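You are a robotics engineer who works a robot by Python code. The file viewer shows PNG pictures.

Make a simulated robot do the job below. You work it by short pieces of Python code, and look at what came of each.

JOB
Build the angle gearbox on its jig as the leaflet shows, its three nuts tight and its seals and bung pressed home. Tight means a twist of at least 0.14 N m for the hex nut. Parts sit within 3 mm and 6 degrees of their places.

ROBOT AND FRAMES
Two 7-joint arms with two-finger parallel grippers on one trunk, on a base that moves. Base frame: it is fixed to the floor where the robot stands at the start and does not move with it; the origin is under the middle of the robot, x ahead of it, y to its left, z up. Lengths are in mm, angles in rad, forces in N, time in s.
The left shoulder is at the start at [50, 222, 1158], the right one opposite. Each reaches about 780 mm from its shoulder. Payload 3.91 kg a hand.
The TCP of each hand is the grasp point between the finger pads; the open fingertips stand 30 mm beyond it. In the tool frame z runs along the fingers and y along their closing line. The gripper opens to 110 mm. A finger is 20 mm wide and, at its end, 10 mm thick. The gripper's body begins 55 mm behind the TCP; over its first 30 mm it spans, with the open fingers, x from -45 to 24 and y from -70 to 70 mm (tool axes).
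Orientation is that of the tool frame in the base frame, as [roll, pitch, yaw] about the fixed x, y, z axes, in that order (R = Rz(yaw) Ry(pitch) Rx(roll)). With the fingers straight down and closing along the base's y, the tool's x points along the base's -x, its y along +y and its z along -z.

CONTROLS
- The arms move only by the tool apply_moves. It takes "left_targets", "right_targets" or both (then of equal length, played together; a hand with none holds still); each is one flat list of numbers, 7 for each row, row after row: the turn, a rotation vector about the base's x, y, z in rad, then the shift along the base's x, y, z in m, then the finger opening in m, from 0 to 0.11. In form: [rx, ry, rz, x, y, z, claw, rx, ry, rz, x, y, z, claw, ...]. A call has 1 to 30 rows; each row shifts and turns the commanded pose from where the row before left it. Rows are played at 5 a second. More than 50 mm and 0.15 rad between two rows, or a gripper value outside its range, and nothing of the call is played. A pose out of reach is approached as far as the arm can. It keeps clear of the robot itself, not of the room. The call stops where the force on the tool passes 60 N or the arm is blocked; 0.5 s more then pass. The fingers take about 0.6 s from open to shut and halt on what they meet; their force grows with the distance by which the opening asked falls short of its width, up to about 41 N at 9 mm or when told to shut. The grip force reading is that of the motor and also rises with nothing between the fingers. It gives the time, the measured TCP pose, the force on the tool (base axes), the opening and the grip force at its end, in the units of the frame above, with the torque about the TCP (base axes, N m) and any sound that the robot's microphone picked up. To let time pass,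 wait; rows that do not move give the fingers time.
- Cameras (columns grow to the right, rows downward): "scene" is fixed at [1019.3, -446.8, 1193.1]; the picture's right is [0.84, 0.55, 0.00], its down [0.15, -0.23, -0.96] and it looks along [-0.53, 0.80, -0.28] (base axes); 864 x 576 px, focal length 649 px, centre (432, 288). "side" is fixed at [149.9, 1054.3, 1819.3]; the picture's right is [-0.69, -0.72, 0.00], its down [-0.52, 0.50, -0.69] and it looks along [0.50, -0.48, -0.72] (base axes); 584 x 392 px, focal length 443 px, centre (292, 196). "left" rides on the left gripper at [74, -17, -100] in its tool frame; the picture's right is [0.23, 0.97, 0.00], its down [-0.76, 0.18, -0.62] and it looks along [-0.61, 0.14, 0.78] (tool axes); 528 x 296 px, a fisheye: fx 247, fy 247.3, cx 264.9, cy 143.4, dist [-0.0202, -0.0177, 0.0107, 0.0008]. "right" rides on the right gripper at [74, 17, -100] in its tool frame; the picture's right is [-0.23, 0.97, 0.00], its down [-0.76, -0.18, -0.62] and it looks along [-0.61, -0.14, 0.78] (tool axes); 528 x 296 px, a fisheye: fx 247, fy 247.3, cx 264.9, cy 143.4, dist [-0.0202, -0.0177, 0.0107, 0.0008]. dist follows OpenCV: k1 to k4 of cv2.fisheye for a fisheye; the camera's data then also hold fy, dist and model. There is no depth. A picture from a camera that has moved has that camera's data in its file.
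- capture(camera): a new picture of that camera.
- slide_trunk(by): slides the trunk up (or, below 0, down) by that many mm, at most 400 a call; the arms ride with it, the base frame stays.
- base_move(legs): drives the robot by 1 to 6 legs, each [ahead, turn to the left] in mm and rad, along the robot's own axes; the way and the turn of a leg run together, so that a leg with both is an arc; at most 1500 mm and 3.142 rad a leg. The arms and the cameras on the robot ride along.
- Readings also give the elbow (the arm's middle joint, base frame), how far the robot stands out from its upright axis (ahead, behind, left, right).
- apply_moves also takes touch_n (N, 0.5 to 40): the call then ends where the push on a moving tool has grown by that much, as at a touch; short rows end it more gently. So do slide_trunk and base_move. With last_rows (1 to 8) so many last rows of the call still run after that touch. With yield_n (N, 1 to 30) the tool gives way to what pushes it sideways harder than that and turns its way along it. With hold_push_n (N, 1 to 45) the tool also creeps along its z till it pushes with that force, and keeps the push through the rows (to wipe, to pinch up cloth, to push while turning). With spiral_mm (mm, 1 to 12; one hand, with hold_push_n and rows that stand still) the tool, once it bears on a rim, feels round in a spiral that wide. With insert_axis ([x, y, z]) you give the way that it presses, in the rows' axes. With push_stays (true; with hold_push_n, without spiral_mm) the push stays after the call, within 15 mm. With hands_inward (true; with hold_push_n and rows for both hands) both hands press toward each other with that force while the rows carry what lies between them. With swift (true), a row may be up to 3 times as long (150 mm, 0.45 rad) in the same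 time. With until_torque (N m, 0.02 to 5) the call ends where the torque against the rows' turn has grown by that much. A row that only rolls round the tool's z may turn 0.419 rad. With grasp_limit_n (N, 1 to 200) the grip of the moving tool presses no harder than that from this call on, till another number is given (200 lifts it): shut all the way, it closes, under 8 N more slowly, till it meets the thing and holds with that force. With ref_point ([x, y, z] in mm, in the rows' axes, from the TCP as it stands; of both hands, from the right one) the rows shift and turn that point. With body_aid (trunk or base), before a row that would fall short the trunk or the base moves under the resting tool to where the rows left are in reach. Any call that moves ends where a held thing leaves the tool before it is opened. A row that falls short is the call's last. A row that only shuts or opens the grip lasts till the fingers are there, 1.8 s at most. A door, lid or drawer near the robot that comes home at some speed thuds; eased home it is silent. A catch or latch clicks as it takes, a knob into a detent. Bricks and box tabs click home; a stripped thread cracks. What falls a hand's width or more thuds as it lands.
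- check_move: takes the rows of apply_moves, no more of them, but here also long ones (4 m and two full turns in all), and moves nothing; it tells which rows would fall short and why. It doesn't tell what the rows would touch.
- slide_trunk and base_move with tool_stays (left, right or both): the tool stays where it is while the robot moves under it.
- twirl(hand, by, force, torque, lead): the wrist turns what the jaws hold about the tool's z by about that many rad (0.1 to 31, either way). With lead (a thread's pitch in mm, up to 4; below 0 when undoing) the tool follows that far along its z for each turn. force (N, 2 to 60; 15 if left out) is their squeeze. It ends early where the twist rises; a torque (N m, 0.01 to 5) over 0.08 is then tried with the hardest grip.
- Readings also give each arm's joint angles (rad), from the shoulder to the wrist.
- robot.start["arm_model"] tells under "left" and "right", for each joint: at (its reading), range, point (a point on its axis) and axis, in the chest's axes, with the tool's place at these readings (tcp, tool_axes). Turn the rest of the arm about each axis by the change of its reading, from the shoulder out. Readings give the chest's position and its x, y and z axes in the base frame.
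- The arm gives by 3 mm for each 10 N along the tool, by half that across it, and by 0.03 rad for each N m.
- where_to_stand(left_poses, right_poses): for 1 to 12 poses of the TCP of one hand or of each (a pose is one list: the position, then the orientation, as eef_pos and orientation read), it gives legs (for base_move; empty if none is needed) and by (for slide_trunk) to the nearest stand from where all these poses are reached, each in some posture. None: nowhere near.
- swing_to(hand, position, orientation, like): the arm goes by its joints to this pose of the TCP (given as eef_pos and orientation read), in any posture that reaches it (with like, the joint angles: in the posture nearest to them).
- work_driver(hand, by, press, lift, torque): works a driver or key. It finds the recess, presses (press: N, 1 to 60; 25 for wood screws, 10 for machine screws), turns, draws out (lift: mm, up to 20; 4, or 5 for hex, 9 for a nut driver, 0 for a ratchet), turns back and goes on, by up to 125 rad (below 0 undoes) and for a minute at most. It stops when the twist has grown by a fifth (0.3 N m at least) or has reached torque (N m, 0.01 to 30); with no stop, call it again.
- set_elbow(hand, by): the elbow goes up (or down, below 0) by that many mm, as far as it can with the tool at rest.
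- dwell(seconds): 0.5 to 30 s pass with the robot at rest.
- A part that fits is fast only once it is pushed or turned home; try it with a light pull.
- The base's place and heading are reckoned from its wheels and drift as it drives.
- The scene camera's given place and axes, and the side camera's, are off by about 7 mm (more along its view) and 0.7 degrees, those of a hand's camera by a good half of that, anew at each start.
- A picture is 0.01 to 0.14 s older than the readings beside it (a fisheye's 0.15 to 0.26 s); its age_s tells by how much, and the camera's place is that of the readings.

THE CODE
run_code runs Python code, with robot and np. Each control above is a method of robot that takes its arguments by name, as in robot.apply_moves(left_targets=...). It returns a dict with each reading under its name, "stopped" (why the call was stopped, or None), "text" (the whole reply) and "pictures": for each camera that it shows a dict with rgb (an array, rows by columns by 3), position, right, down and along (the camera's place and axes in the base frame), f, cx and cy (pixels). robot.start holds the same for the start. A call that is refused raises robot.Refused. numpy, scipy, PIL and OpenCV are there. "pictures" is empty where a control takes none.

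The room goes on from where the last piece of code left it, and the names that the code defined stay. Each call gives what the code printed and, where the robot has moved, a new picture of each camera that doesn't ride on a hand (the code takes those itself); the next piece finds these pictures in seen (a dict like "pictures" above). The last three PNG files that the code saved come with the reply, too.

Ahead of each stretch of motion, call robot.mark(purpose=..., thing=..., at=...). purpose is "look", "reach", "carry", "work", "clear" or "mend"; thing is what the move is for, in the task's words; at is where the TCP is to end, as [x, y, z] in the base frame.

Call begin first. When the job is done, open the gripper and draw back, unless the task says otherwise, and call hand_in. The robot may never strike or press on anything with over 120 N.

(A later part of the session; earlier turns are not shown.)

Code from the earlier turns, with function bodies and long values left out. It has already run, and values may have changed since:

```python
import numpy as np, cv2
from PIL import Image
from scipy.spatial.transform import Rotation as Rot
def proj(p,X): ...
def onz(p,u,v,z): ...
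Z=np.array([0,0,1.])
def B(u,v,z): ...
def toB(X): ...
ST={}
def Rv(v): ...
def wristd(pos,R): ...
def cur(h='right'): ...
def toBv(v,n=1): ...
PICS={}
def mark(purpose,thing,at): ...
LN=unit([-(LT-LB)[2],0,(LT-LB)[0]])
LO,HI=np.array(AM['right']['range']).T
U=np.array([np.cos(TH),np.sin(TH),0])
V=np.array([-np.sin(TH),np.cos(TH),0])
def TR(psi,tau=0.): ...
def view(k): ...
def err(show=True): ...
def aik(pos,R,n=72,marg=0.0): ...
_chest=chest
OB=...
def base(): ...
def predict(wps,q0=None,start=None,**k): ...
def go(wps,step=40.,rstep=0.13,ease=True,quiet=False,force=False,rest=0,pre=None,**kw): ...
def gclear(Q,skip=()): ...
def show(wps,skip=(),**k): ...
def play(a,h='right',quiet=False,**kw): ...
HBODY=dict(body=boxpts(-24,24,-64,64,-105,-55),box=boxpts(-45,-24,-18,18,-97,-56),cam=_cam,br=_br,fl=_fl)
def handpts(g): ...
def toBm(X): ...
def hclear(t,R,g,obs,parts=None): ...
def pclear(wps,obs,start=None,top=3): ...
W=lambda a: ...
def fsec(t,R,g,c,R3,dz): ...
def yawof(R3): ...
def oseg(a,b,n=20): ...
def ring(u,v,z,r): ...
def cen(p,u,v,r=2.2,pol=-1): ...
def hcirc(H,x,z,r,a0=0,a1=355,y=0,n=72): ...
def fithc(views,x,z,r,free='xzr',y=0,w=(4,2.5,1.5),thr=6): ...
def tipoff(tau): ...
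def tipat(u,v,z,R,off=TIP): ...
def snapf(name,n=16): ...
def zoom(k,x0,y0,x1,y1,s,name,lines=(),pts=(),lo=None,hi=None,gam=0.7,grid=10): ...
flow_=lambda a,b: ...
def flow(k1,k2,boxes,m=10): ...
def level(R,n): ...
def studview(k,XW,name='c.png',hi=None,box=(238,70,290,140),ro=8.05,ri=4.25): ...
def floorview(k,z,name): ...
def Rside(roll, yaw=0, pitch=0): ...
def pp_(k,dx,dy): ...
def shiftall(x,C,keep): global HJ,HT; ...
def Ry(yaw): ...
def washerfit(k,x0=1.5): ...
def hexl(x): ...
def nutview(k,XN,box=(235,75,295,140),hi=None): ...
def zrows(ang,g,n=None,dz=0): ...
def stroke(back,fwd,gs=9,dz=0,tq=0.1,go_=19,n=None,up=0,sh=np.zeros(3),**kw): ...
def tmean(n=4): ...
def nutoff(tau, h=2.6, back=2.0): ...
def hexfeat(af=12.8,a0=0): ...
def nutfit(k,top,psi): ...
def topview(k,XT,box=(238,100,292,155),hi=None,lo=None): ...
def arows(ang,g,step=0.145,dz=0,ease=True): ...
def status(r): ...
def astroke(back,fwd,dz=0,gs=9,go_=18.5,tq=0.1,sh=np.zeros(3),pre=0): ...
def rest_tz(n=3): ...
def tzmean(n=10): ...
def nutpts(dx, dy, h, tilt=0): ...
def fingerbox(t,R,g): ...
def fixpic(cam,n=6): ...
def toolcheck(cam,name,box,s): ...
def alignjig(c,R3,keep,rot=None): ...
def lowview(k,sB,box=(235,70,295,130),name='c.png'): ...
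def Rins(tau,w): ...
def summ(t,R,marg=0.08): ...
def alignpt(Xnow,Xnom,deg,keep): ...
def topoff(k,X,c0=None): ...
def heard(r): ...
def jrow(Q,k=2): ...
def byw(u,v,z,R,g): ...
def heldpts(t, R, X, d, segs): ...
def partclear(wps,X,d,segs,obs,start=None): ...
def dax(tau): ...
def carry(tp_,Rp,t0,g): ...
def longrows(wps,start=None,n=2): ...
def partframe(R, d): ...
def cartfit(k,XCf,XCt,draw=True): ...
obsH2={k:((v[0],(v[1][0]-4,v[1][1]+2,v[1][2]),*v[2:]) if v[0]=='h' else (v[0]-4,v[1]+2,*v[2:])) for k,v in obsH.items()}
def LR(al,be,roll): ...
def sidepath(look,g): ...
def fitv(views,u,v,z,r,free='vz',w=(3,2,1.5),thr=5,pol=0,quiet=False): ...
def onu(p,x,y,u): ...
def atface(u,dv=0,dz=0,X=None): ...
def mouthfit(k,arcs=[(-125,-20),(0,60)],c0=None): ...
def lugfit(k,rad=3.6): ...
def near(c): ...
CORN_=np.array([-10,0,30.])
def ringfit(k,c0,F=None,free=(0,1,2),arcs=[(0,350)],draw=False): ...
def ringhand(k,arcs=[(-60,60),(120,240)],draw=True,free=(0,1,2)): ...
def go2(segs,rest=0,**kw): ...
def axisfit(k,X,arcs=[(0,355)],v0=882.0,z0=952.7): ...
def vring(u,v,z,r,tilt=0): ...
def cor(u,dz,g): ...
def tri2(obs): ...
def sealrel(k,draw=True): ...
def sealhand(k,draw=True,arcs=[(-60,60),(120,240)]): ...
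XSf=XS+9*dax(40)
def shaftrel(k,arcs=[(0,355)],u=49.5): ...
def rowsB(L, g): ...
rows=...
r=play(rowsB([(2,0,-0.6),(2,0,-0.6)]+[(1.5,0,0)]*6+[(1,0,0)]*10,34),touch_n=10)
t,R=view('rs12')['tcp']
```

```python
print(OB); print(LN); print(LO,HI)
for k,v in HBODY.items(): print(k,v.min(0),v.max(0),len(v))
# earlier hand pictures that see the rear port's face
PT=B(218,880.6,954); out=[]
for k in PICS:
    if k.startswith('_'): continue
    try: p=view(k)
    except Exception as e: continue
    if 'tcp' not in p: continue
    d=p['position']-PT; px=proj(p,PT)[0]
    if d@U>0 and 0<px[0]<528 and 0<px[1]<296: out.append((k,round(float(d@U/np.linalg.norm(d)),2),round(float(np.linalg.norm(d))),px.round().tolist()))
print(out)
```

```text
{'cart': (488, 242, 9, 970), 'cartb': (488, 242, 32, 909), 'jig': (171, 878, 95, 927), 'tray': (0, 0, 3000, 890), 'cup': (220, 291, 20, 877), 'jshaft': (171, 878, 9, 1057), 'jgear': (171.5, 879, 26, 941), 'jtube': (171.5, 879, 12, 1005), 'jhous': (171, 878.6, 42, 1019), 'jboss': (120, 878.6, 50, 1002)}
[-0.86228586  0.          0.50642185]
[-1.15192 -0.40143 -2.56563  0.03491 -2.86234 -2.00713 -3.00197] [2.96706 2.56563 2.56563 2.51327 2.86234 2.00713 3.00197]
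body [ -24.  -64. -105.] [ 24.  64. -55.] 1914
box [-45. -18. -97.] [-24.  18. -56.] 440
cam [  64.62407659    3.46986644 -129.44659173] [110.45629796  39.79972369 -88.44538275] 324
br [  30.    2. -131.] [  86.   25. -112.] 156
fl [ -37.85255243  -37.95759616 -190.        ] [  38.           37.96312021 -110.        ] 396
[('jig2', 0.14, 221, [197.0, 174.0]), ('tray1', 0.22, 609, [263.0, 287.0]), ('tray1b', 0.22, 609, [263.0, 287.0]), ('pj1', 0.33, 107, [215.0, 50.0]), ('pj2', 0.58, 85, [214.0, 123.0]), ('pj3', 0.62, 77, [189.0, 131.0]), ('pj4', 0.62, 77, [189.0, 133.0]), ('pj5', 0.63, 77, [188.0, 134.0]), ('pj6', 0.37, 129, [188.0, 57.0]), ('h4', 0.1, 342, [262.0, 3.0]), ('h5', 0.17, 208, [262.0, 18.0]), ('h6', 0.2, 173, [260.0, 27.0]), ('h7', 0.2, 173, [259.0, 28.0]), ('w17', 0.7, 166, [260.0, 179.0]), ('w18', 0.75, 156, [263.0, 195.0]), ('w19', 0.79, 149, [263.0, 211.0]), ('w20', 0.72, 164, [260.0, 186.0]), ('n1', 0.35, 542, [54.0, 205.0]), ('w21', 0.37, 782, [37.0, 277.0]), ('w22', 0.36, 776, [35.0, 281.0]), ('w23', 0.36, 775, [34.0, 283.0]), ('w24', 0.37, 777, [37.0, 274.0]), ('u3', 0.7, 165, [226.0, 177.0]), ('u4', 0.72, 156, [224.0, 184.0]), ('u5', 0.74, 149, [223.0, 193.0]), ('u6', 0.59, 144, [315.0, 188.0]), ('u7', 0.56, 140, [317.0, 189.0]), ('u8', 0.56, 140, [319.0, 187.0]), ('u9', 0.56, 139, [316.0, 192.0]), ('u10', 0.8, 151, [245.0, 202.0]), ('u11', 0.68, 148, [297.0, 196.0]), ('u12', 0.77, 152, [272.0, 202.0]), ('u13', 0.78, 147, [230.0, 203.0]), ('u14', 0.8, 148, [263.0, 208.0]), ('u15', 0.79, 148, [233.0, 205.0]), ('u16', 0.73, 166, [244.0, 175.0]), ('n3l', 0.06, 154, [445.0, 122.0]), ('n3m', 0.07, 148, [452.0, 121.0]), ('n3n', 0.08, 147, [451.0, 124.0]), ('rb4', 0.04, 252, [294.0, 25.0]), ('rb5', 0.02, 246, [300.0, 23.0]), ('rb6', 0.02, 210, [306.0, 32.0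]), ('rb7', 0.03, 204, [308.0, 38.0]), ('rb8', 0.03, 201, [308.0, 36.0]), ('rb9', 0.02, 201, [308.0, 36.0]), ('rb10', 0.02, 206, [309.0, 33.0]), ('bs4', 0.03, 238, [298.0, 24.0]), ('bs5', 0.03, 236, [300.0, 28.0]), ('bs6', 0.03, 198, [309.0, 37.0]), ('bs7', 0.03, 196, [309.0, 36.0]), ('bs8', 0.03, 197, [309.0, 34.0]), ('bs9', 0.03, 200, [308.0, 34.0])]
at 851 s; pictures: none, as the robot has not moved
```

```python
def tile(items,name,cols=2):
    ims=[]
    for k,(x0,y0,x1,y1),s,L in items:
        zoom(k,x0,y0,x1,y1,s,'_t.png',lines=L,lo=0,hi=230,gam=0.8); ims.append(Image.open('_t.png').copy())
    w=max(i.width for i in ims); h=max(i.height for i in ims); rows=(len(ims)+cols-1)//cols
    o=Image.new('RGB',(w*cols,h*rows))
    for i,im in enumerate(ims): o.paste(im,((i%cols)*w,(i//cols)*h))
    o.save(name)
its=[]
for k in['w17','w20','u3','u6','u16','u7']:
    c=proj(view(k),PT)[0].astype(int); its.append((k,(c[0]-45,c[1]-40,c[0]+45,c[1]+35),5,[]))
tile(its,'a.png',3)
print([k for k in PICS if 'tcp' not in PICS[k]][:60])
print([k for k in PICS if k.lower().startswith(('lf','leaf','l'))])
```

```text
['s_l2', 'd_l2', 'S0', 'D0', 's_now', 'd_now', 's_pl', 's_sh', 's_t2', 's_k4', 'd_k4', 's_k7', 's_h0', 'd_h0', 's_h4', 's_h5', 'd_h5', 's_h6', 's_h7', 'd_h7', 's_w13', 's_u12', 's_727', 's_779', 'd_806', 's_815', 's_827', 's_835', 'd_835', 's_838', 'd_838', 's_84', 'd_84', 's_85', 'd_85', 's_86', 'd_86']
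['leaf1', 'leaf2']
at 851 s; pictures: _t.png, a.png
```

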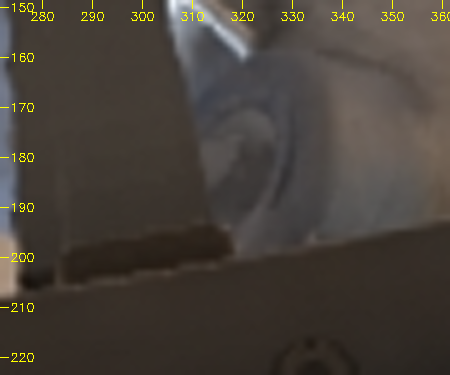

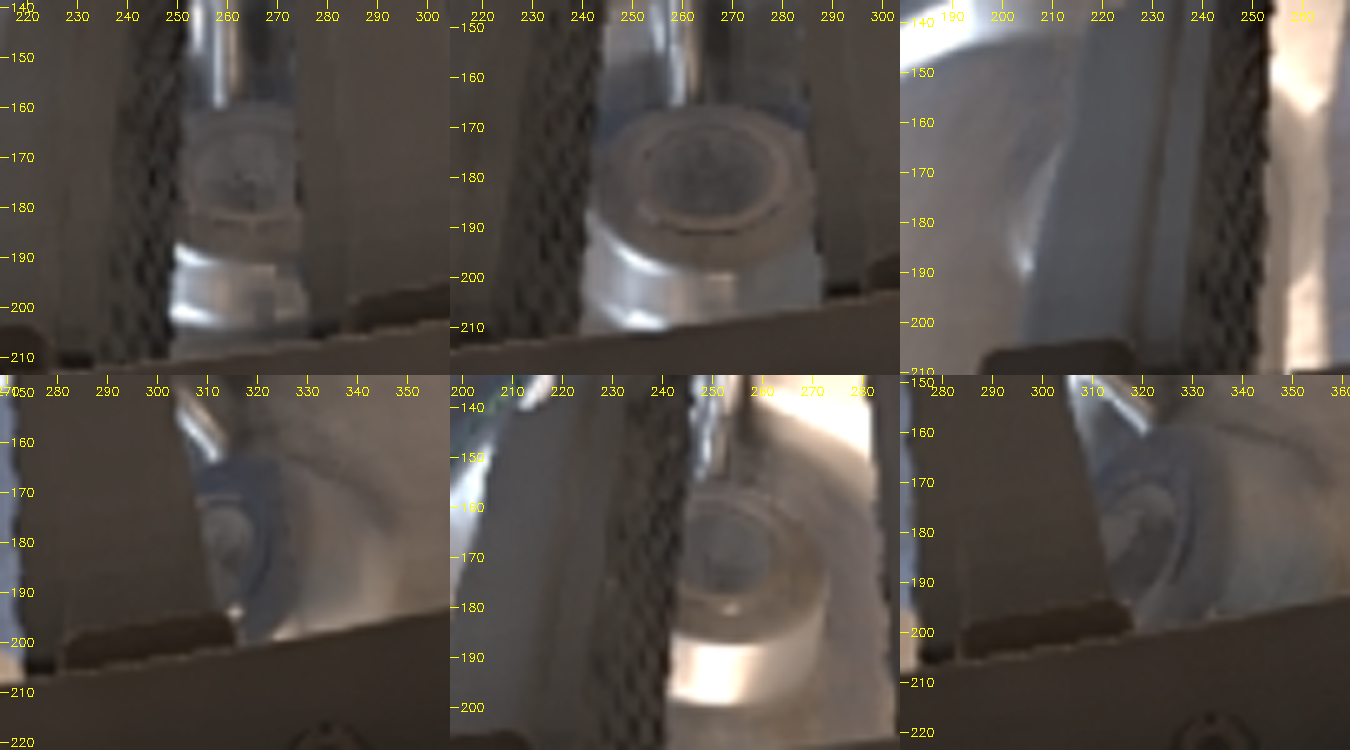

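```python
zoom('w20',236,152,296,212,15,'a.png',lo=40,hi=140,gam=1.0)
p=view('leaf2'); print(p['rgb'].shape, toB(p['position']))
Image.fromarray(p['rgb'].astype(np.uint8)).resize((1584,888),Image.LANCZOS).save('b.png')
p=view('leaf1'); print(p['rgb'].shape, toB(p['position']))
Image.fromarray(p['rgb'].astype(np.uint8)).resize((1584,888),Image.LANCZOS).save('c.png')
```

```text
(296, 528, 3) [ 257.4 1019.9 1171.6]
(296, 528, 3) [ 291.4 1007.8 1236.6]
at 851 s; pictures: a.png, b.png, c.png
```

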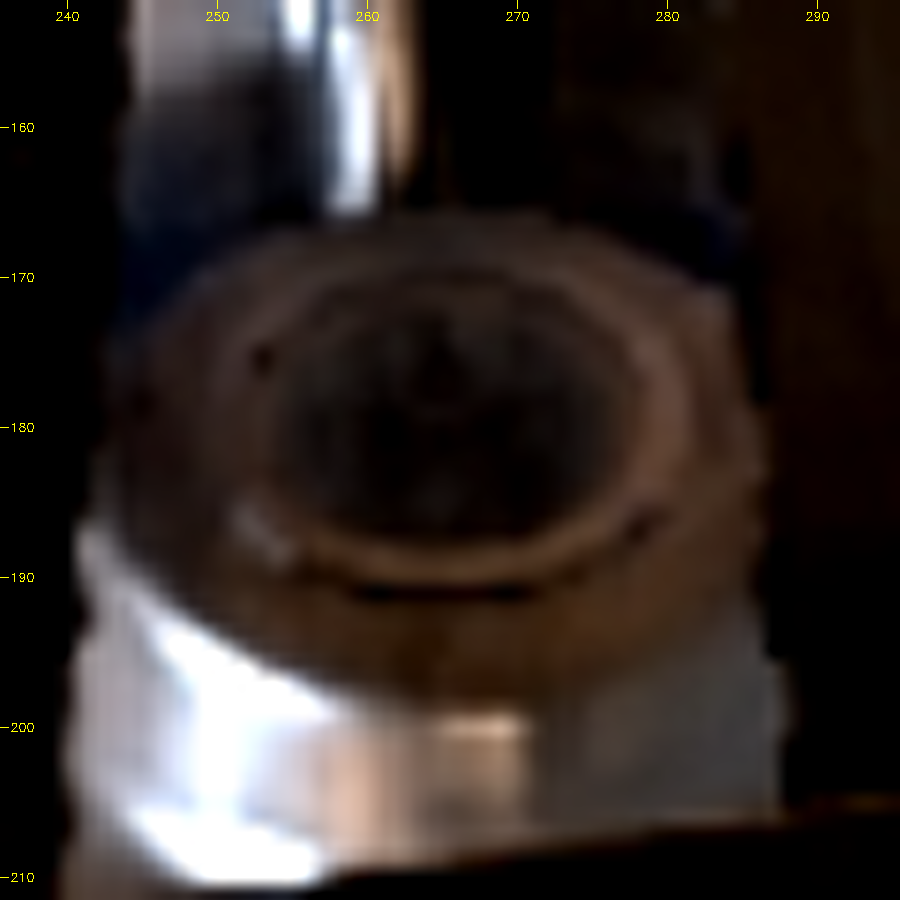

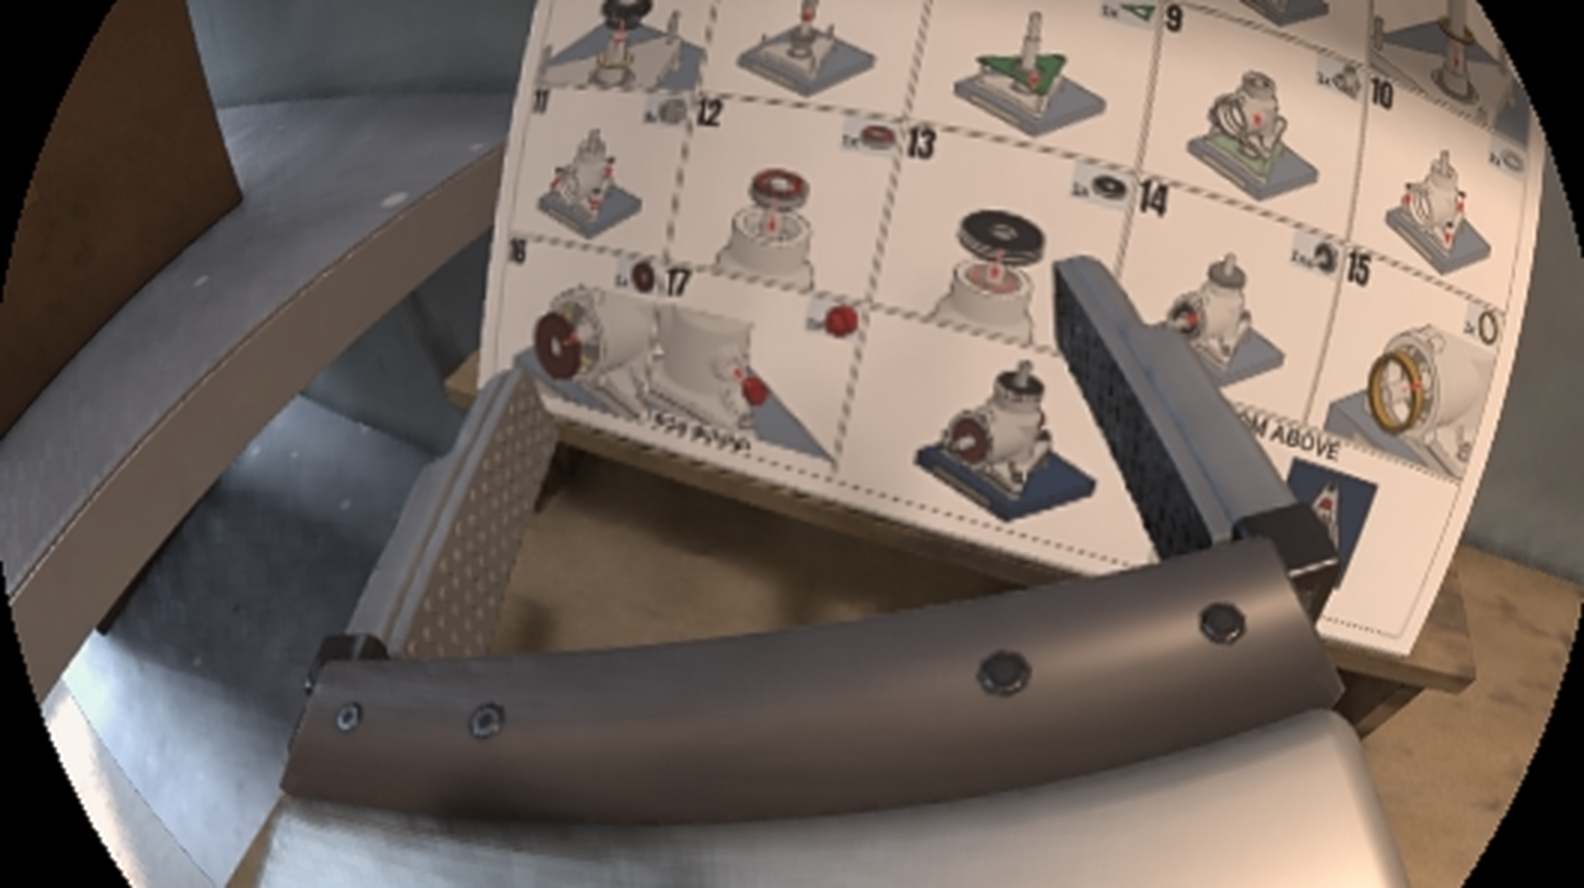

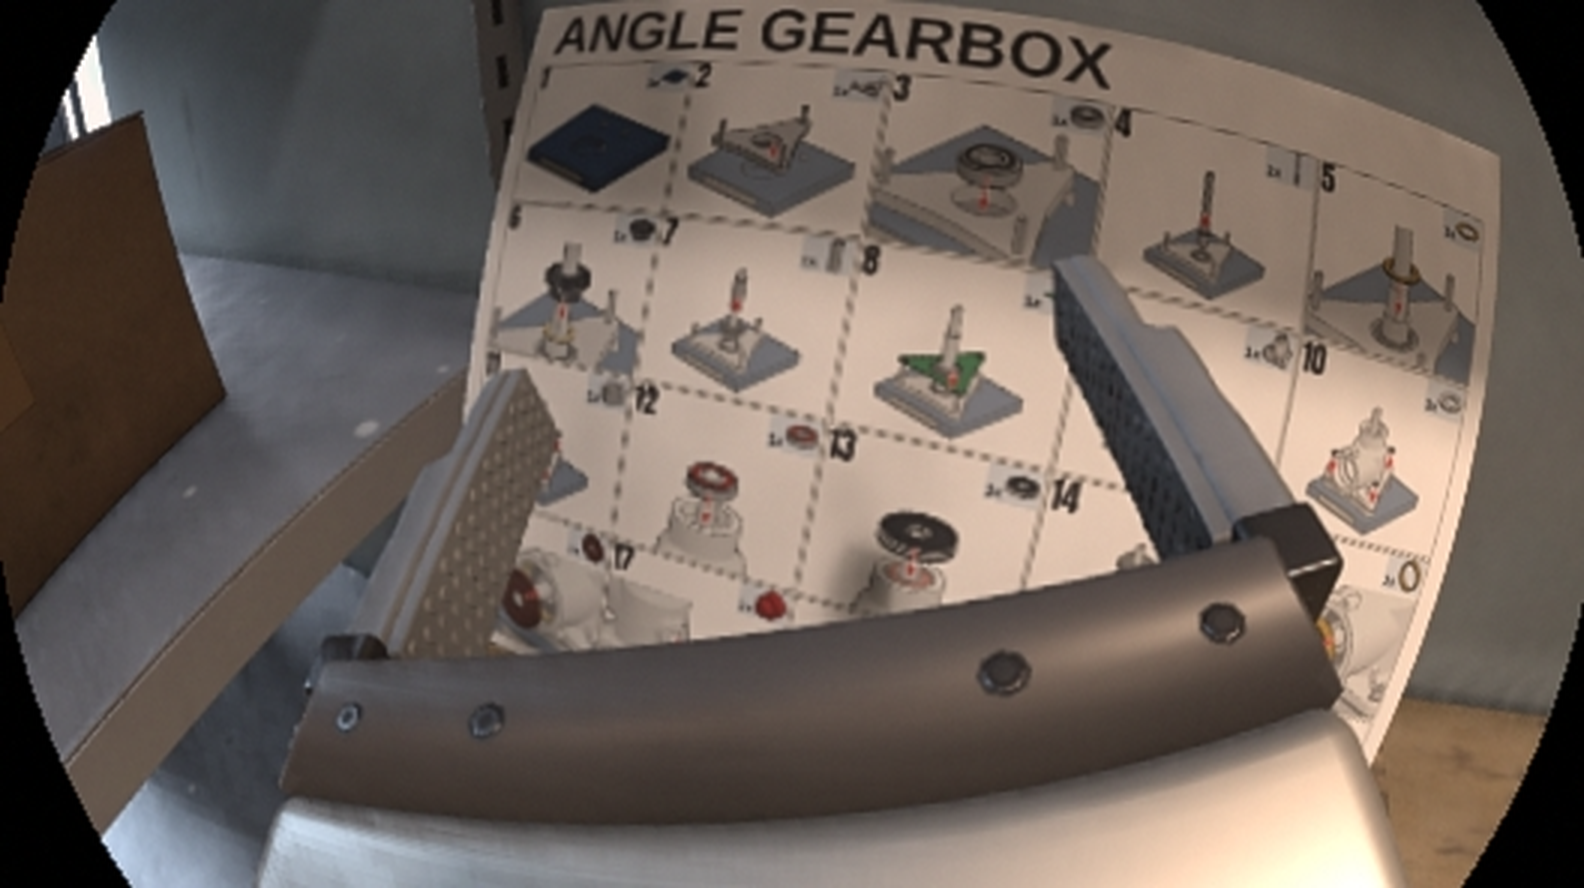

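```python
PO=B(219.0,880.6,954)
def Rport(tau,phi):
    t=np.radians(tau); f=np.radians(phi); w=-Z*np.cos(f)+V*np.sin(f); d=-U
    z=np.cos(t)*d+np.sin(t)*w; x=-np.sin(t)*d+np.cos(t)*w; return np.stack([x,np.cross(z,x),z],1)
def XUf(tau): t=np.radians(tau); return CORN_+2*dax(tau)-2*np.array([np.cos(t),0,np.sin(t)])
chest=_chest; c0,Rc0=chest(); print(toB(c0),base())
def atstand(du=0,dv=0,dz=0,dh=0):
    global chest
    chest=lambda:(c0+U*du+V*dv+Z*dz,Rv([0,0,np.radians(dh)])@Rc0)
def bestm(pos,R):
    S=aik(pos,R,n=48)
    if not len(S): return None
    m=np.minimum(S[:,:7]-LO,HI-S[:,:7]); m[:,3]=np.minimum(m[:,3],1); mm=m.min(1); i=mm.argmax(); return round(float(mm[i]),2),S[i,:8].round(2)
for dz in(0,-80,-160):
    atstand(dz=dz)
    for tau in(55,60):
        for phi in(20,35,50,65,80):
            R=Rport(tau,phi); t=PO-R@XUf(tau); t2=t+U*25
            b=bestm(t2,R)
            print(dz,tau,phi,round(wristd(t,R)),round(wristd(t2,R)),b)
chest=_chest
```

```text
[-296.1  489.8 1242.9] (array([-294.3,  493.5]), np.float64(48.2))
0 55 20 645 663 None
0 55 35 623 641 None
0 55 50 610 629 None
0 55 65 608 627 None
0 55 80 618 636 None
0 60 20 629 647 None
0 60 35 605 624 None
0 60 50 591 610 None
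0 60 65 589 608 None
0 60 80 599 618 None
-80 55 20 634 652 None
-80 55 35 609 628 None
-80 55 50 592 611 None
-80 55 65 585 604 None
-80 55 80 588 608 None
-80 60 20 620 638 None
-80 60 35 592 611 None
-80 60 50 573 593 None
-80 60 65 566 585 (0.26, array([   1.19,    0.2 ,    0.08,    0.3 ,   -1.94,    1.49,    0.18, -180.  ]))
-80 60 80 570 589 None
-160 55 20 633 651 None
-160 55 35 605 624 None
-160 55 50 584 604 None
-160 55 65 571 591 None
-160 55 80 569 589 None
-160 60 20 620 638 None
-160 60 35 590 608 None
-160 60 50 566 586 (0.23, array([   1.42,    0.18,    0.03,    0.27,    0.98,   -1.62,   -2.64, -180.  ]))
-160 60 65 553 572 (0.55, array([   1.21,    0.35,   -0.43,    0.58,   -1.45,    1.44,    0.46, -150.  ]))
-160 60 80 550 570 (0.58, array([   1.09,    0.33,   -0.27,    0.62,   -1.36,    1.4 ,    0.24, -157.5 ]))
at 851 s; pictures: none, as the robot has not moved
```

```python
pS=view('s_815')
for n,px,z in[('bung top',(441.3,425.7),884),('flat stand',(443,415.5),872),('ring stand',(463,391),877),('peg1',(469.5,453.3),871),('peg2',(504,462),871),('wrench head',(497,426),868),('seal top',(643,514),873)]:
    print(n,toB(onz(pS,*px,z)))
print('tray corners',[toB(onz(pS,*px,874)) for px in[(222,438),(403,323),(785,380),(400,487)]])
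print('white table legs',[toB(onz(pS,*px,0)) for px in[(107,490),(150,520),(326,385)]])
for dh in(25,35,42):
  for dz in(0,):
    atstand(dz=dz,dh=dh)
    for tau in(50,55):
        for phi in(20,35,50,65):
            R=Rport(tau,phi); t=PO-R@XUf(tau); t2=t+U*25
            print(dh,dz,tau,phi,round(wristd(t,R)),round(wristd(t2,R)),bestm(t2,R))
chest=_chest
pl=robot.capture(camera='left')['pictures']['left']; Image.fromarray(pl['rgb']).resize((1056,592)).save('a.png')
```

```text
bung top [230.2 192.3 884. ]
flat stand [215.9 235.7 872. ]
ring stand [219.6 291.9 877. ]
peg1 [266.5 172.8 871. ]
peg2 [301.8 169.4 871. ]
wrench head [274.8 241.  868. ]
seal top [429.6 129.3 873. ]
tray corners [array([ 27.1, 107.3, 874. ]), array([ 54.4, 495.6, 874. ]), array([569.9, 465.5, 874. ]), array([229.1,  92.3, 874. ])]
white table legs [array([-1209.2,   965.5,     0. ]), array([-961.5,  893.1,    0. ]), array([-961.6, 1926. ,    0. ])]
25 0 50 20 579 599 None
25 0 50 35 563 582 (0.35, array([   1.02,    0.77,   -0.57,    0.38,   -1.39,    1.64,    0.49, -127.5 ]))
25 0 50 50 555 575 (0.51, array([   0.88,    0.88,   -0.71,    0.54,   -0.97,    1.48,    0.3 , -112.5 ]))
25 0 50 65 557 577 (0.48, array([   0.74,    0.81,   -0.35,    0.51,   -1.05,    1.52,    0.07, -127.5 ]))
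25 0 55 20 563 582 (0.36, array([   1.16,    0.77,   -0.93,    0.4 ,    1.81,   -1.63,   -2.43, -112.5 ]))
25 0 55 35 545 564 (0.66, array([  1.11,   0.98,  -1.27,   0.7 ,  -0.8 ,   1.35,   0.55, -90.  ]))
25 0 55 50 536 556 (0.76, array([  0.93,   1.05,  -1.12,   0.79,  -0.63,   1.22,   0.3 , -90.  ]))
25 0 55 65 538 558 (0.73, array([   0.65,    0.97,   -0.65,    0.77,   -0.68,    1.26,    0.08, -105.  ]))
35 0 50 20 557 577 (0.47, array([  1.33,   1.07,  -1.93,   0.51,  -0.41,   1.54,   0.56, -60.  ]))
35 0 50 35 542 563 (0.65, array([  1.29,   1.21,  -1.89,   0.71,  -0.26,   1.36,   0.34, -60.  ]))
35 0 50 50 536 557 (0.72, array([  1.1 ,   1.27,  -1.72,   0.78,  -0.08,   1.29,   0.06, -60.  ]))
35 0 50 65 540 560 (0.68, array([  0.7 ,   1.24,  -1.24,   0.74,  -0.03,   1.33,  -0.18, -67.5 ]))
35 0 55 20 540 560 (0.62, array([  1.36,   1.19,  -1.82,   0.75,  -0.59,   1.39,   0.67, -67.5 ]))
35 0 55 35 524 544 (0.8, array([  1.22,   1.31,  -1.7 ,   0.9 ,  -0.43,   1.21,   0.44, -67.5 ]))
35 0 55 50 517 538 (0.88, array([  0.88,   1.36,  -1.38,   0.96,  -0.24,   1.13,   0.14, -67.5 ]))
35 0 55 65 521 542 (0.86, array([  0.54,   1.33,  -1.08,   0.93,  -0.02,   1.15,  -0.19, -67.5 ]))
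42 0 50 20 546 566 (0.52, array([  1.28,   1.31,  -1.86,   0.67,  -0.43,   1.49,   0.55, -60.  ]))
42 0 50 35 533 554 (0.66, array([  1.05,   1.42,  -1.64,   0.81,  -0.28,   1.34,   0.32, -60.  ]))
42 0 50 50 528 549 (0.72, array([  0.9 ,   1.45,  -1.63,   0.86,   0.03,   1.29,  -0.02, -52.5 ]))
42 0 50 65 533 554 (0.67, array([  0.04,   1.34,  -0.55,   0.81,  -0.06,   1.33,  -0.2 , -67.5 ]))
42 0 55 20 529 549 (0.64, array([  1.21,   1.4 ,  -1.67,   0.86,  -0.61,   1.36,   0.66, -67.5 ]))
42 0 55 35 514 535 (0.8, array([  0.44,   1.49,  -0.92,   0.98,  -0.45,   1.21,   0.42, -67.5 ]))
42 0 55 50 509 530 (0.88, array([ -0.13,   1.5 ,  -0.48,   1.02,  -0.11,   1.12,   0.05, -60.  ]))
42 0 55 65 515 536 (0.84, array([ -0.27,   1.42,  -0.37,   0.98,   0.1 ,   1.17,  -0.27, -60.  ]))
at 851 s; pictures: a.png
```

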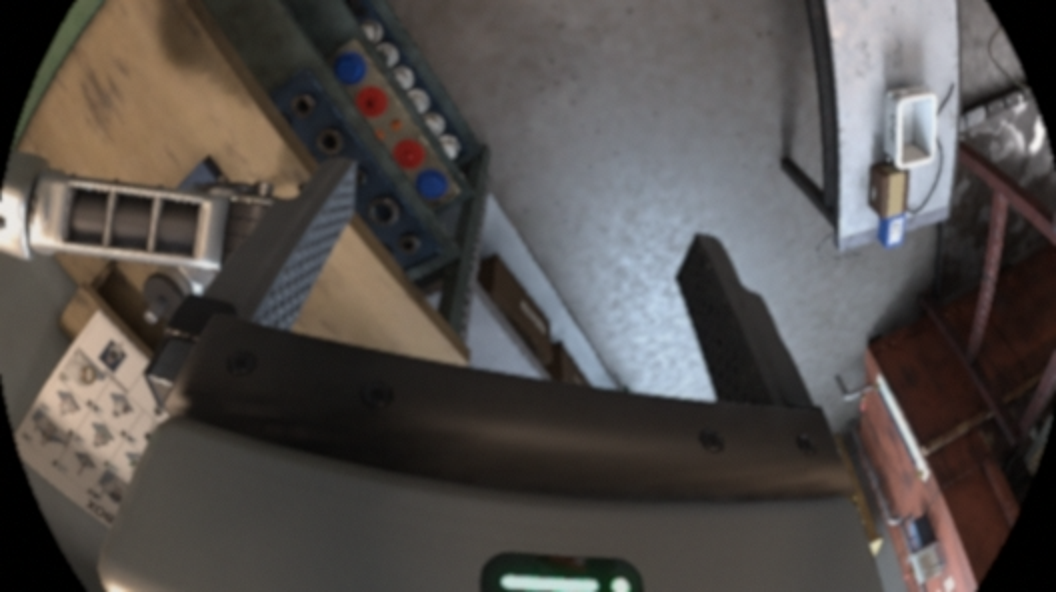

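```python
TAU=55; XU=XUf(TAU); BG=B(228.5,194.5,871)   # underside of the head
obsT2={'flat':(215,238,13,872.5),'cup':(219,294,21,878),'peg1':(265,175,6,871),'peg2':(300,172,6,871),'wr':(273,243,14,870),'rim':('h',(20,110,868),-4.3,560,8)}
p,R,g=cur(); Cb=np.r_[ST['robot x, y, heading'][:2],0]
for psi in(40,55,70):
    Rb=TR(psi,TAU); fin=BG-Rb@XU; hov=fin+Z*32
    w=[(p-U*8+Z*1,R,40),(p-U*14-R[:,2]*45,R,46),byw(-125,790,1140,LR(8,42,168),46),byw(90,600,1160,LR(20,24,100),40),byw(130,260,1120,LR(psi-10,40,25),36),(hov,Rb,34),(fin,Rb,34)]
    print('psi',psi); show(w); pclear(w,obsH2); pclear(w,obsT2)
    a,Q,worst,cl,pp=predict(w); print(Q[::4].round(2))
    print(robot.check_move(right_targets=longrows(w))['text'][:300])
```

```text
psi 40
rows 28 worst 0.1 arm clear (49, 'tray') qend [ 1.28  2.18 -2.53  1.66 -2.21 -0.68  0.35] margin [1.38 0.09 0.04 0.12 0.38 0.22 2.13] maxwd 527 elbow z 1209
   hand clear (10, 'jboss')
[(4.7, 'f+', 'boss', [49.0, 884.0, 964.0]), (4.7, 'f-', 'boss', [49.0, 884.0, 964.0]), (8.2, 'f-', 'pin', [49.0, 884.0, 964.0])]
[(8.1, 'f-', 'flat', [216.0, 184.0, 898.0]), (11.3, 'f+', 'peg1', [216.0, 184.0, 898.0]), (28.0, 'box', 'rim', [216.0, 184.0, 898.0])]
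[[ 1.48 -0.27 -2.05  1.05 -2.11  1.68 -0.87]
 [ 1.57  0.07 -1.9   1.78 -2.08  1.79 -0.37]
 [ 1.55  0.54 -1.86  2.08 -2.15  1.67 -0.07]
 [ 1.51  1.06 -1.83  2.21 -2.21  1.4   0.04]
 [ 1.43  1.61 -1.86  2.39 -2.42  1.1   0.24]
 [ 1.39  2.14 -1.96  2.34 -2.47  0.62  0.33]
 [ 1.06  2.32 -2.16  1.96 -2.24 -0.34  0.3 ]]
every row is in reach
psi 55
rows 28 worst 0.2 arm clear (49, 'tray') qend [ 0.69  1.8  -2.39  1.47 -1.97 -1.16  0.26] margin [1.38 0.09 0.18 0.11 0.47 0.22 2.13] maxwd 527 elbow z 1209
   hand clear (10, 'jboss')
[(4.7, 'f+', 'boss', [49.0, 884.0, 964.0]), (4.7, 'f-', 'boss', [49.0, 884.0, 964.0]), (8.2, 'f-', 'pin', [49.0, 884.0, 964.0])]
[(8.6, 'f+', 'peg1', [219.0, 181.0, 898.0]), (12.3, 'f-', 'flat', [219.0, 181.0, 898.0]), (21.5, 'box', 'rim', [219.0, 181.0, 898.0])]
[[ 1.48 -0.27 -2.05  1.05 -2.11  1.68 -0.87]
 [ 1.58  0.05 -1.91  1.76 -2.08  1.79 -0.39]
 [ 1.55  0.5  -1.86  2.06 -2.14  1.68 -0.08]
 [ 1.52  1.   -1.83  2.19 -2.2   1.43  0.02]
 [ 1.43  1.63 -1.86  2.4  -2.38  1.05  0.14]
 [ 1.3   2.21 -1.95  2.32 -2.24  0.4  -0.01]
 [ 0.55  2.08 -2.05  1.77 -2.12 -0.85  0.22]]
every row is in reach
psi 70
rows 27 worst 0.2 arm clear (49, 'tray') qend [ 1.97  2.44 -2.27  1.26 -0.69  1.17 -1.91] margin [1.   0.06 0.3  0.07 0.53 0.22 1.1 ] maxwd 527 elbow z 1146
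   hand clear (10, 'jboss')
[(4.7, 'f+', 'boss', [49.0, 884.0, 964.0]), (4.7, 'f-', 'boss', [49.0, 884.0, 964.0]), (8.2, 'f-', 'pin', [49.0, 884.0, 964.0])]
[(9.7, 'f+', 'peg1', [223.0, 179.0, 898.0]), (17.7, 'f-', 'flat', [223.0, 179.0, 898.0]), (19.5, 'box', 'rim', [223.0, 179.0, 898.0])]
[[ 1.48 -0.27 -2.05  1.05 -2.11  1.68 -0.87]
 [ 1.58  0.06 -1.9   1.77 -2.08  1.79 -0.38]
 [ 1.55  0.52 -1.86  2.06 -2.15  1.67 -0.09]
 [ 1.51  1.03 -1.82  2.2  -2.2   1.42  0.02]
 [ 1.41  1.79 -1.88  2.44 -2.34  0.87 -0.01]
 [ 1.41  2.37 -2.04  2.17 -1.13  0.42 -1.31]
 [ 1.84  2.47 -2.14  1.42 -0.7   1.13 -1.83]]
every row is in reach
at 851 s; pictures: scene, side
```

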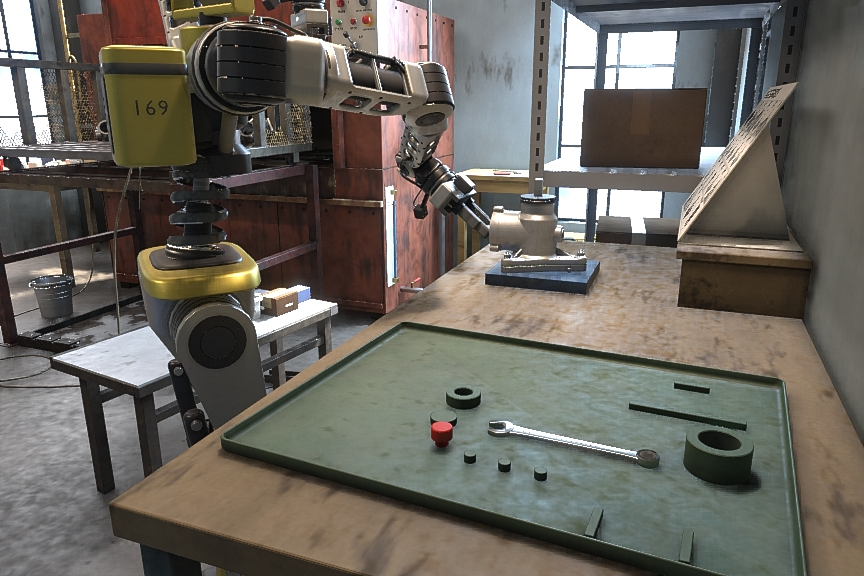

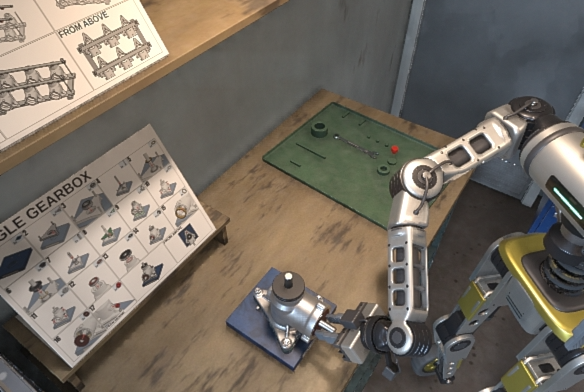

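```python
def turned(pos,R,deg): Rz=Rv([0,0,np.radians(deg)]); return Rz@(pos-Cb)+Cb,Rz@R
for psi in(55,65,75,85):
    Rb=TR(psi,TAU); fin=BG-Rb@XU; hov=fin+Z*32
    w=[(p-U*8+Z*1,R,40),(p-U*14-R[:,2]*45,R,46),byw(-125,790,1140,LR(8,42,168),46),byw(125,630,1160,LR(20,22,100),40),byw(215,290,1140,LR(psi-8,36,22),36),(hov,Rb,34),(fin,Rb,34)]
    print('psi',psi,bestm(fin,Rb)); show(w)
    a,Q,worst,cl,pp=predict(w); print(Q[12::3].round(2), 'min q6',Q[:,5].min().round(2))
```

```text
psi 55 (0.68, array([-0.14,  1.71, -1.77,  1.47, -1.76, -1.33,  0.21, 22.5 ]))
rows 29 worst 0.2 arm clear (49, 'tray') qend [ 1.84  2.53 -2.3   1.47 -0.53  0.85 -1.85] margin [1.13 0.03 0.27 0.37 0.7  0.22 1.15] maxwd 527 elbow z 1168
   hand clear (10, 'jboss')
[[ 1.51  0.95 -1.79  2.02 -2.12  1.37 -0.1 ]
 [ 1.46  1.35 -1.77  2.13 -2.16  1.13 -0.03]
 [ 1.43  1.77 -1.79  2.13 -2.05  0.79 -0.1 ]
 [ 1.4   2.09 -1.86  2.03 -1.65  0.5  -0.43]
 [ 1.71  2.49 -2.05  1.82 -0.99  0.7  -1.32]
 [ 1.78  2.53 -2.25  1.52 -0.53  0.84 -1.81]] min q6 0.47
psi 65 (0.62, array([-0.26,  1.68, -1.65,  1.33, -1.91, -1.39,  0.24, 22.5 ]))
rows 28 worst 0.3 arm clear (49, 'tray') qend [ 1.99  2.52 -2.22  1.33 -0.76  1.11 -1.82] margin [0.97 0.04 0.34 0.36 0.72 0.22 1.19] maxwd 527 elbow z 1136
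   hand clear (10, 'jboss')
[[ 1.51  0.98 -1.79  2.02 -2.12  1.36 -0.09]
 [ 1.46  1.43 -1.77  2.15 -2.13  1.06 -0.1 ]
 [ 1.42  1.88 -1.81  2.11 -1.86  0.68 -0.36]
 [ 1.52  2.22 -1.95  1.95 -1.17  0.58 -1.09]
 [ 1.8   2.51 -2.08  1.6  -0.82  0.98 -1.64]
 [ 1.99  2.52 -2.22  1.33 -0.76  1.11 -1.82]] min q6 0.54
psi 75 (0.54, array([-0.59,  1.65, -1.33,  1.19, -2.03, -1.46,  0.27, 22.5 ]))
rows 28 worst 0.2 arm clear (49, 'tray') qend [ 2.    2.39 -2.28  1.19 -0.69  1.26 -1.96] margin [0.97 0.09 0.28 0.35 0.72 0.22 1.05] maxwd 527 elbow z 1145
   hand clear (10, 'jboss')
[[ 1.51  0.97 -1.79  2.02 -2.12  1.36 -0.1 ]
 [ 1.46  1.44 -1.77  2.16 -2.09  1.04 -0.17]
 [ 1.42  1.9  -1.81  2.12 -1.72  0.67 -0.59]
 [ 1.56  2.24 -1.97  1.91 -1.04  0.72 -1.36]
 [ 1.78  2.42 -2.09  1.49 -0.75  1.13 -1.8 ]
 [ 2.    2.39 -2.28  1.19 -0.69  1.26 -1.96]] min q6 0.61
psi 85 (0.51, array([ 0.05,  1.6 , -1.85,  1.04, -2.26, -1.49,  0.32, 15.  ]))
rows 28 worst 0.3 arm clear (49, 'tray') qend [ 2.02  2.26 -2.38  1.04 -0.64  1.4  -2.1 ] margin [0.95 0.09 0.19 0.33 0.72 0.22 0.9 ] maxwd 528 elbow z 1153
   hand clear (10, 'jboss')
[[ 1.51  0.96 -1.79  2.02 -2.12  1.37 -0.1 ]
 [ 1.46  1.44 -1.77  2.17 -2.06  1.03 -0.24]
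 [ 1.43  1.92 -1.82  2.13 -1.58  0.69 -0.82]
 [ 1.58  2.23 -1.97  1.88 -0.95  0.85 -1.56]
 [ 1.77  2.32 -2.12  1.37 -0.7   1.26 -1.95]
 [ 2.02  2.26 -2.38  1.04 -0.64  1.4  -2.1 ]] min q6 0.67
at 851 s; pictures: none, as the robot has not moved
```

```python
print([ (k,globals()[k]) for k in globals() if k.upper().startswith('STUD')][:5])
PSI=78; Rb=TR(PSI,TAU); fin=BG-Rb@XU; hov=fin+Z*32
wpick=[(p-U*8+Z*1,R,40),(p-U*14-R[:,2]*45,R,46),byw(-125,790,1140,LR(8,42,168),46),byw(125,630,1160,LR(20,22,100),40),byw(215,290,1140,LR(PSI-8,36,22),36),(hov,Rb,34)]
a,Q,worst,cl,pp=predict(wpick+[(fin,Rb,34),(fin+Z*70,Rb,34)]); q0=Q[-1]; print(q0.round(2))
for DH in(32,38):
  for phi in(35,45,55):
    atstand(dh=DH); st=(*turned(fin+Z*70,Rb,DH),18)
    Rp=Rport(TAU,phi); tp=PO-Rp@XU
    w=[(tp+U*45-V*70+Z*35,Rv(Rot.from_matrix(st[1]@Rp.T).as_rotvec()*0.15)@Rp,18),(tp+U*22,Rp,18),(tp,Rp,18)]
    a,Q,worst,cl,pp=predict(w,q0=q0,start=st)
    print(DH,phi,toB(st[0]),'worst',round(worst,2),cl,'qend',Q[-1].round(2),'marg',np.minimum(Q-LO,HI-Q).min(0).round(2),'min|q6|',np.abs(Q[:,5]).min().round(2),gclear(Q,('jig','jhous','jboss','jshaft','jgear','jtube')))
    pclear(w,obsH2,start=st)
chest=_chest
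```

```text
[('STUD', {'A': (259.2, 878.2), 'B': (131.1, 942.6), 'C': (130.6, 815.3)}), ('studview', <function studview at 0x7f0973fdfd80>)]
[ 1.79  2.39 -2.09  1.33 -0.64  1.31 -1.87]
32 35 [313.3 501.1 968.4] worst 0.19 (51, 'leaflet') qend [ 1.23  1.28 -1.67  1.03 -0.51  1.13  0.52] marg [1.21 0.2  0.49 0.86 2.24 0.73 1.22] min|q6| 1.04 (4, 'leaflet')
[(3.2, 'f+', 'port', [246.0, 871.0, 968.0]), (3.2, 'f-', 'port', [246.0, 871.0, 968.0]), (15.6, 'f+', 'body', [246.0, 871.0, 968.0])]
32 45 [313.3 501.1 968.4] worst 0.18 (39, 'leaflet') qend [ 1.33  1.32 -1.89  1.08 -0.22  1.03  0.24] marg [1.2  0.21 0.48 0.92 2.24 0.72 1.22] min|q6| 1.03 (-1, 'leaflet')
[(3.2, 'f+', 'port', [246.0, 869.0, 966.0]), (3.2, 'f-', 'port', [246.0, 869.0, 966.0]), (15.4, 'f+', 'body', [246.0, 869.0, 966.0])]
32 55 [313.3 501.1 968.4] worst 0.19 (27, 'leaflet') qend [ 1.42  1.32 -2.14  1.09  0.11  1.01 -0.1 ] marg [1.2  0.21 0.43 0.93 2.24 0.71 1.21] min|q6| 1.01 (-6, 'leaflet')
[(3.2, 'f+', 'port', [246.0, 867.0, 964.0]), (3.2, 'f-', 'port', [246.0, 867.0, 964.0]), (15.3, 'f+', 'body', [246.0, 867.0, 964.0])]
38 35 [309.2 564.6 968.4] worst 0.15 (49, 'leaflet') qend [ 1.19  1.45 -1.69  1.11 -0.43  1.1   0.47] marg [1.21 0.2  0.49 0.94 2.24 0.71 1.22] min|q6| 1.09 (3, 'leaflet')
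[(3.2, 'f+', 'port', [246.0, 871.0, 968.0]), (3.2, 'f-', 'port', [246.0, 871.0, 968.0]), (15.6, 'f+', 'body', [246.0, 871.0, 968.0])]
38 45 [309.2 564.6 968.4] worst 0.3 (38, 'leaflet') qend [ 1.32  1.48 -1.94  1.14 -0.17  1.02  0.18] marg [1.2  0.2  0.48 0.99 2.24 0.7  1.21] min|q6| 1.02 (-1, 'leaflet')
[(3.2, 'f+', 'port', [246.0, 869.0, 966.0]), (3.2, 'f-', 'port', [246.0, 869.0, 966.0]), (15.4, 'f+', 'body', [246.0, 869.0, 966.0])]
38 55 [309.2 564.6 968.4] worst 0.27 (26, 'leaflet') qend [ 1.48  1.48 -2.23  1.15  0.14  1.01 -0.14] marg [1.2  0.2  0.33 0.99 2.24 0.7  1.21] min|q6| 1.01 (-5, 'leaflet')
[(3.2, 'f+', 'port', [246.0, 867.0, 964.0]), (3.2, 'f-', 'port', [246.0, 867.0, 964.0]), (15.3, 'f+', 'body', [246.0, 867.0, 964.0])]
at 851 s; pictures: none, as the robot has not moved
```

```python
def leafd(t,R,g=20):
    out=[]
    for n,P in handpts(g).items():
        Pb=toBm(P@R.T+t); d=np.maximum((Pb-np.array([418,0,972]))@LN,415-Pb[:,0]); out.append((round(float(d.min()),1),n))
    return sorted(out)[0]
obsP=dict(obsH2); obsP['studA']=(256,880.5,4,928); obsP['nutA']=(256,880.5,9,921); obsP['flange']=(200,880,62,913)
for phi in(0,15,25,35):
    Rp=Rport(TAU,phi); tp=PO-Rp@XU
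    atstand(dh=38)
    print(phi,leafd(tp,Rp),leafd(tp+U*14,Rp),hclear(tp+U*14,Rp,20,{k:obsP[k] for k in('studA','nutA','flange','cap','shaft')})[:2],hclear(tp,Rp,32,{k:obsP[k] for k in('studA','nutA','flange','cap','shaft')})[:2],round(wristd(tp+U*14,Rp)),bestm(tp+U*14,Rp))
chest=_chest
L=[np.array([B(418,v,972) for v in(760,1200)]),np.array([B(418,760,972),B(418+0.506*250,760,972+0.862*250)]),np.array([B(415,760,860),B(415,760,960)])]
zoom('s_86',600,60,830,340,3,'a.png',lines=L,lo=0,hi=220)
zoom('d_86',0,120,340,392,3,'b.png',lines=L,lo=0,hi=240)
```

```text
0 (28.4, 'cam') (16.3, 'cam') [(14.3, 'f+', 'studA'), (14.4, 'f-', 'studA')] [(22.1, 'f-', 'cap'), (22.2, 'f+', 'cap')] 578 (0.38, array([  1.47,   1.02,  -2.16,   0.49,  -0.51,   1.63,   0.82, -52.5 ]))
15 (25.9, 'cam') (13.9, 'cam') [(11.0, 'f+', 'studA'), (16.3, 'f+', 'nutA')] [(20.1, 'f+', 'studA'), (20.5, 'f+', 'nutA')] 553 (0.61, array([  1.38,   1.26,  -1.84,   0.82,  -0.64,   1.4 ,   0.76, -67.5 ]))
25 (23.5, 'cam') (11.5, 'cam') [(9.0, 'f+', 'studA'), (13.0, 'f+', 'nutA')] [(17.8, 'f+', 'flange'), (18.0, 'f+', 'studA')] 540 (0.74, array([  1.31,   1.36,  -1.78,   0.94,  -0.56,   1.26,   0.63, -67.5 ]))
35 (18.8, 'cam') (6.5, 'cam') [(6.3, 'f+', 'studA'), (10.5, 'f+', 'nutA')] [(15.1, 'f+', 'flange'), (15.4, 'f+', 'nutA')] 531 (0.85, array([  1.08,   1.43,  -1.56,   1.02,  -0.45,   1.16,   0.46, -67.5 ]))
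at 851 s; pictures: a.png, b.png
```

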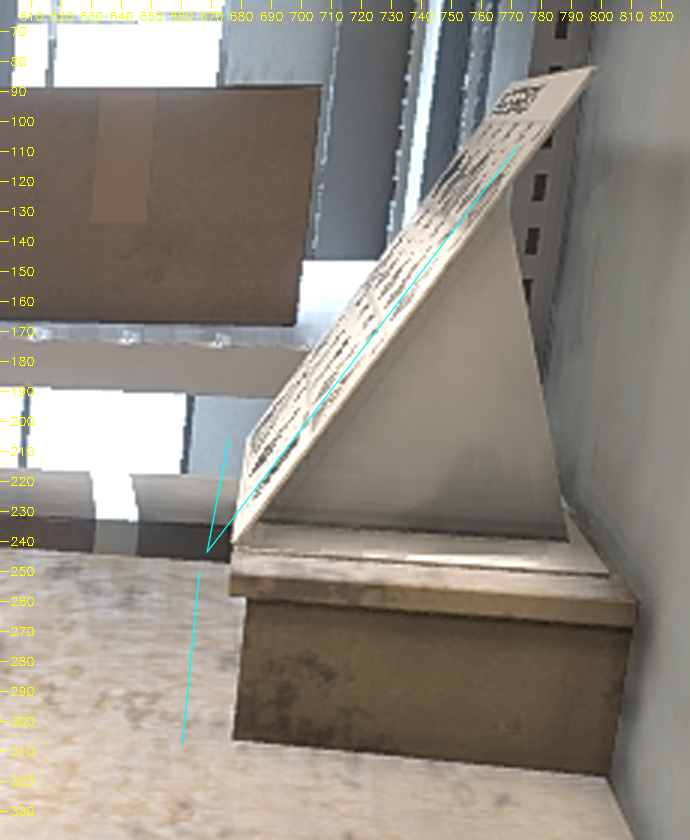

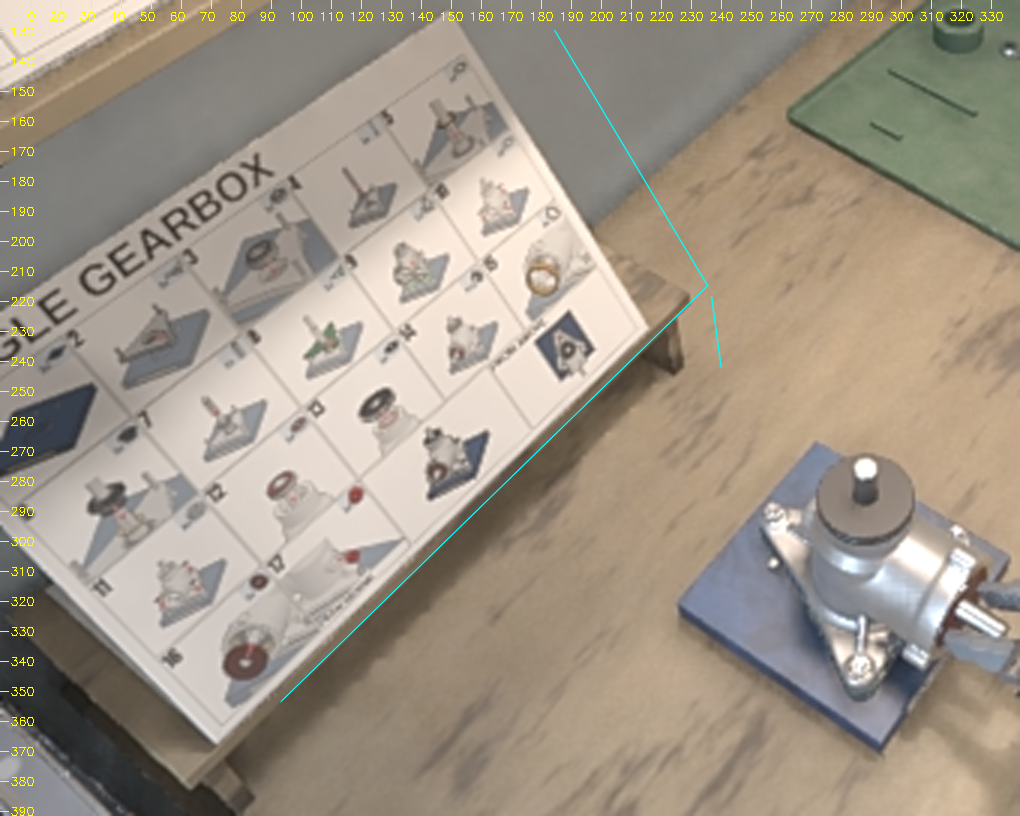

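```python
print(tri2([('s_86',(677.5,240.5)),('d_86',(215,229.5))]))
p,R,g=cur()
wpick=[(p-U*8+Z*1,R,38),(p-U*14-R[:,2]*45,R,42),byw(-125,790,1140,LR(8,42,168),42),byw(125,630,1160,LR(20,22,100),40),byw(215,290,1140,LR(PSI-8,36,22),38),(hov,Rb,36)]
show(wpick); pclear(wpick,obsT2); pclear(wpick,{'bung':(229,194,10,884)},top=2)
txt=robot.check_move(right_targets=longrows(wpick+[(fin,Rb,34)]))['text']; print(txt[:200])
assert 'every row' in txt
mark('clear','red seal',wpick[1][0])
r=go(wpick[:2],step=20,force=True,quiet=True); 
mark('reach','bung',fin)
r=go(wpick[2:],rest=3); err(); heard(r)
p_=snapf('bg1',8); Image.fromarray(p_['rgb'].astype(np.uint8)).resize((1056,592)).save('a.png')
```

```text
(array([431.4, 822.6, 965.7]), array([ 0.11, -0.05,  0.14,  0.11]))
rows 24 worst 0.2 arm clear (81, 'tray') qend [ 1.89  2.36 -2.21  1.24 -0.65  1.3  -1.94] margin [1.08 0.1  0.35 0.34 0.72 0.22 1.06] maxwd 527 elbow z 1168
   hand clear (13, 'jboss')
[(36.0, 'f+', 'peg1', [225.0, 178.0, 930.0]), (38.7, 'f-', 'flat', [229.0, 193.0, 936.0]), (47.3, 'f+', 'wr', [232.0, 204.0, 940.0])]
[(22.3, 'f+', 'bung', [225.0, 178.0, 930.0]), (22.7, 'f-', 'bung', [225.0, 178.0, 930.0])]
every row is in reach
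t 858.0 tcp [226.4 177.  931.7] F [-0.4 -0.7 -0.2] T [-0.02 -0.02 -0.03] gap 36.0 gf 0.1 q [ 1.96  2.4  -2.16  1.23 -0.74  1.35 -1.9 ] 
meas [225.3 176.2 934. ] [78.24 55.46  0.29] err [ 0.3 -1.8  3.6] [ 0.0069 -0.0066  0.0042]
at 858 s; pictures: scene, side, a.png
```

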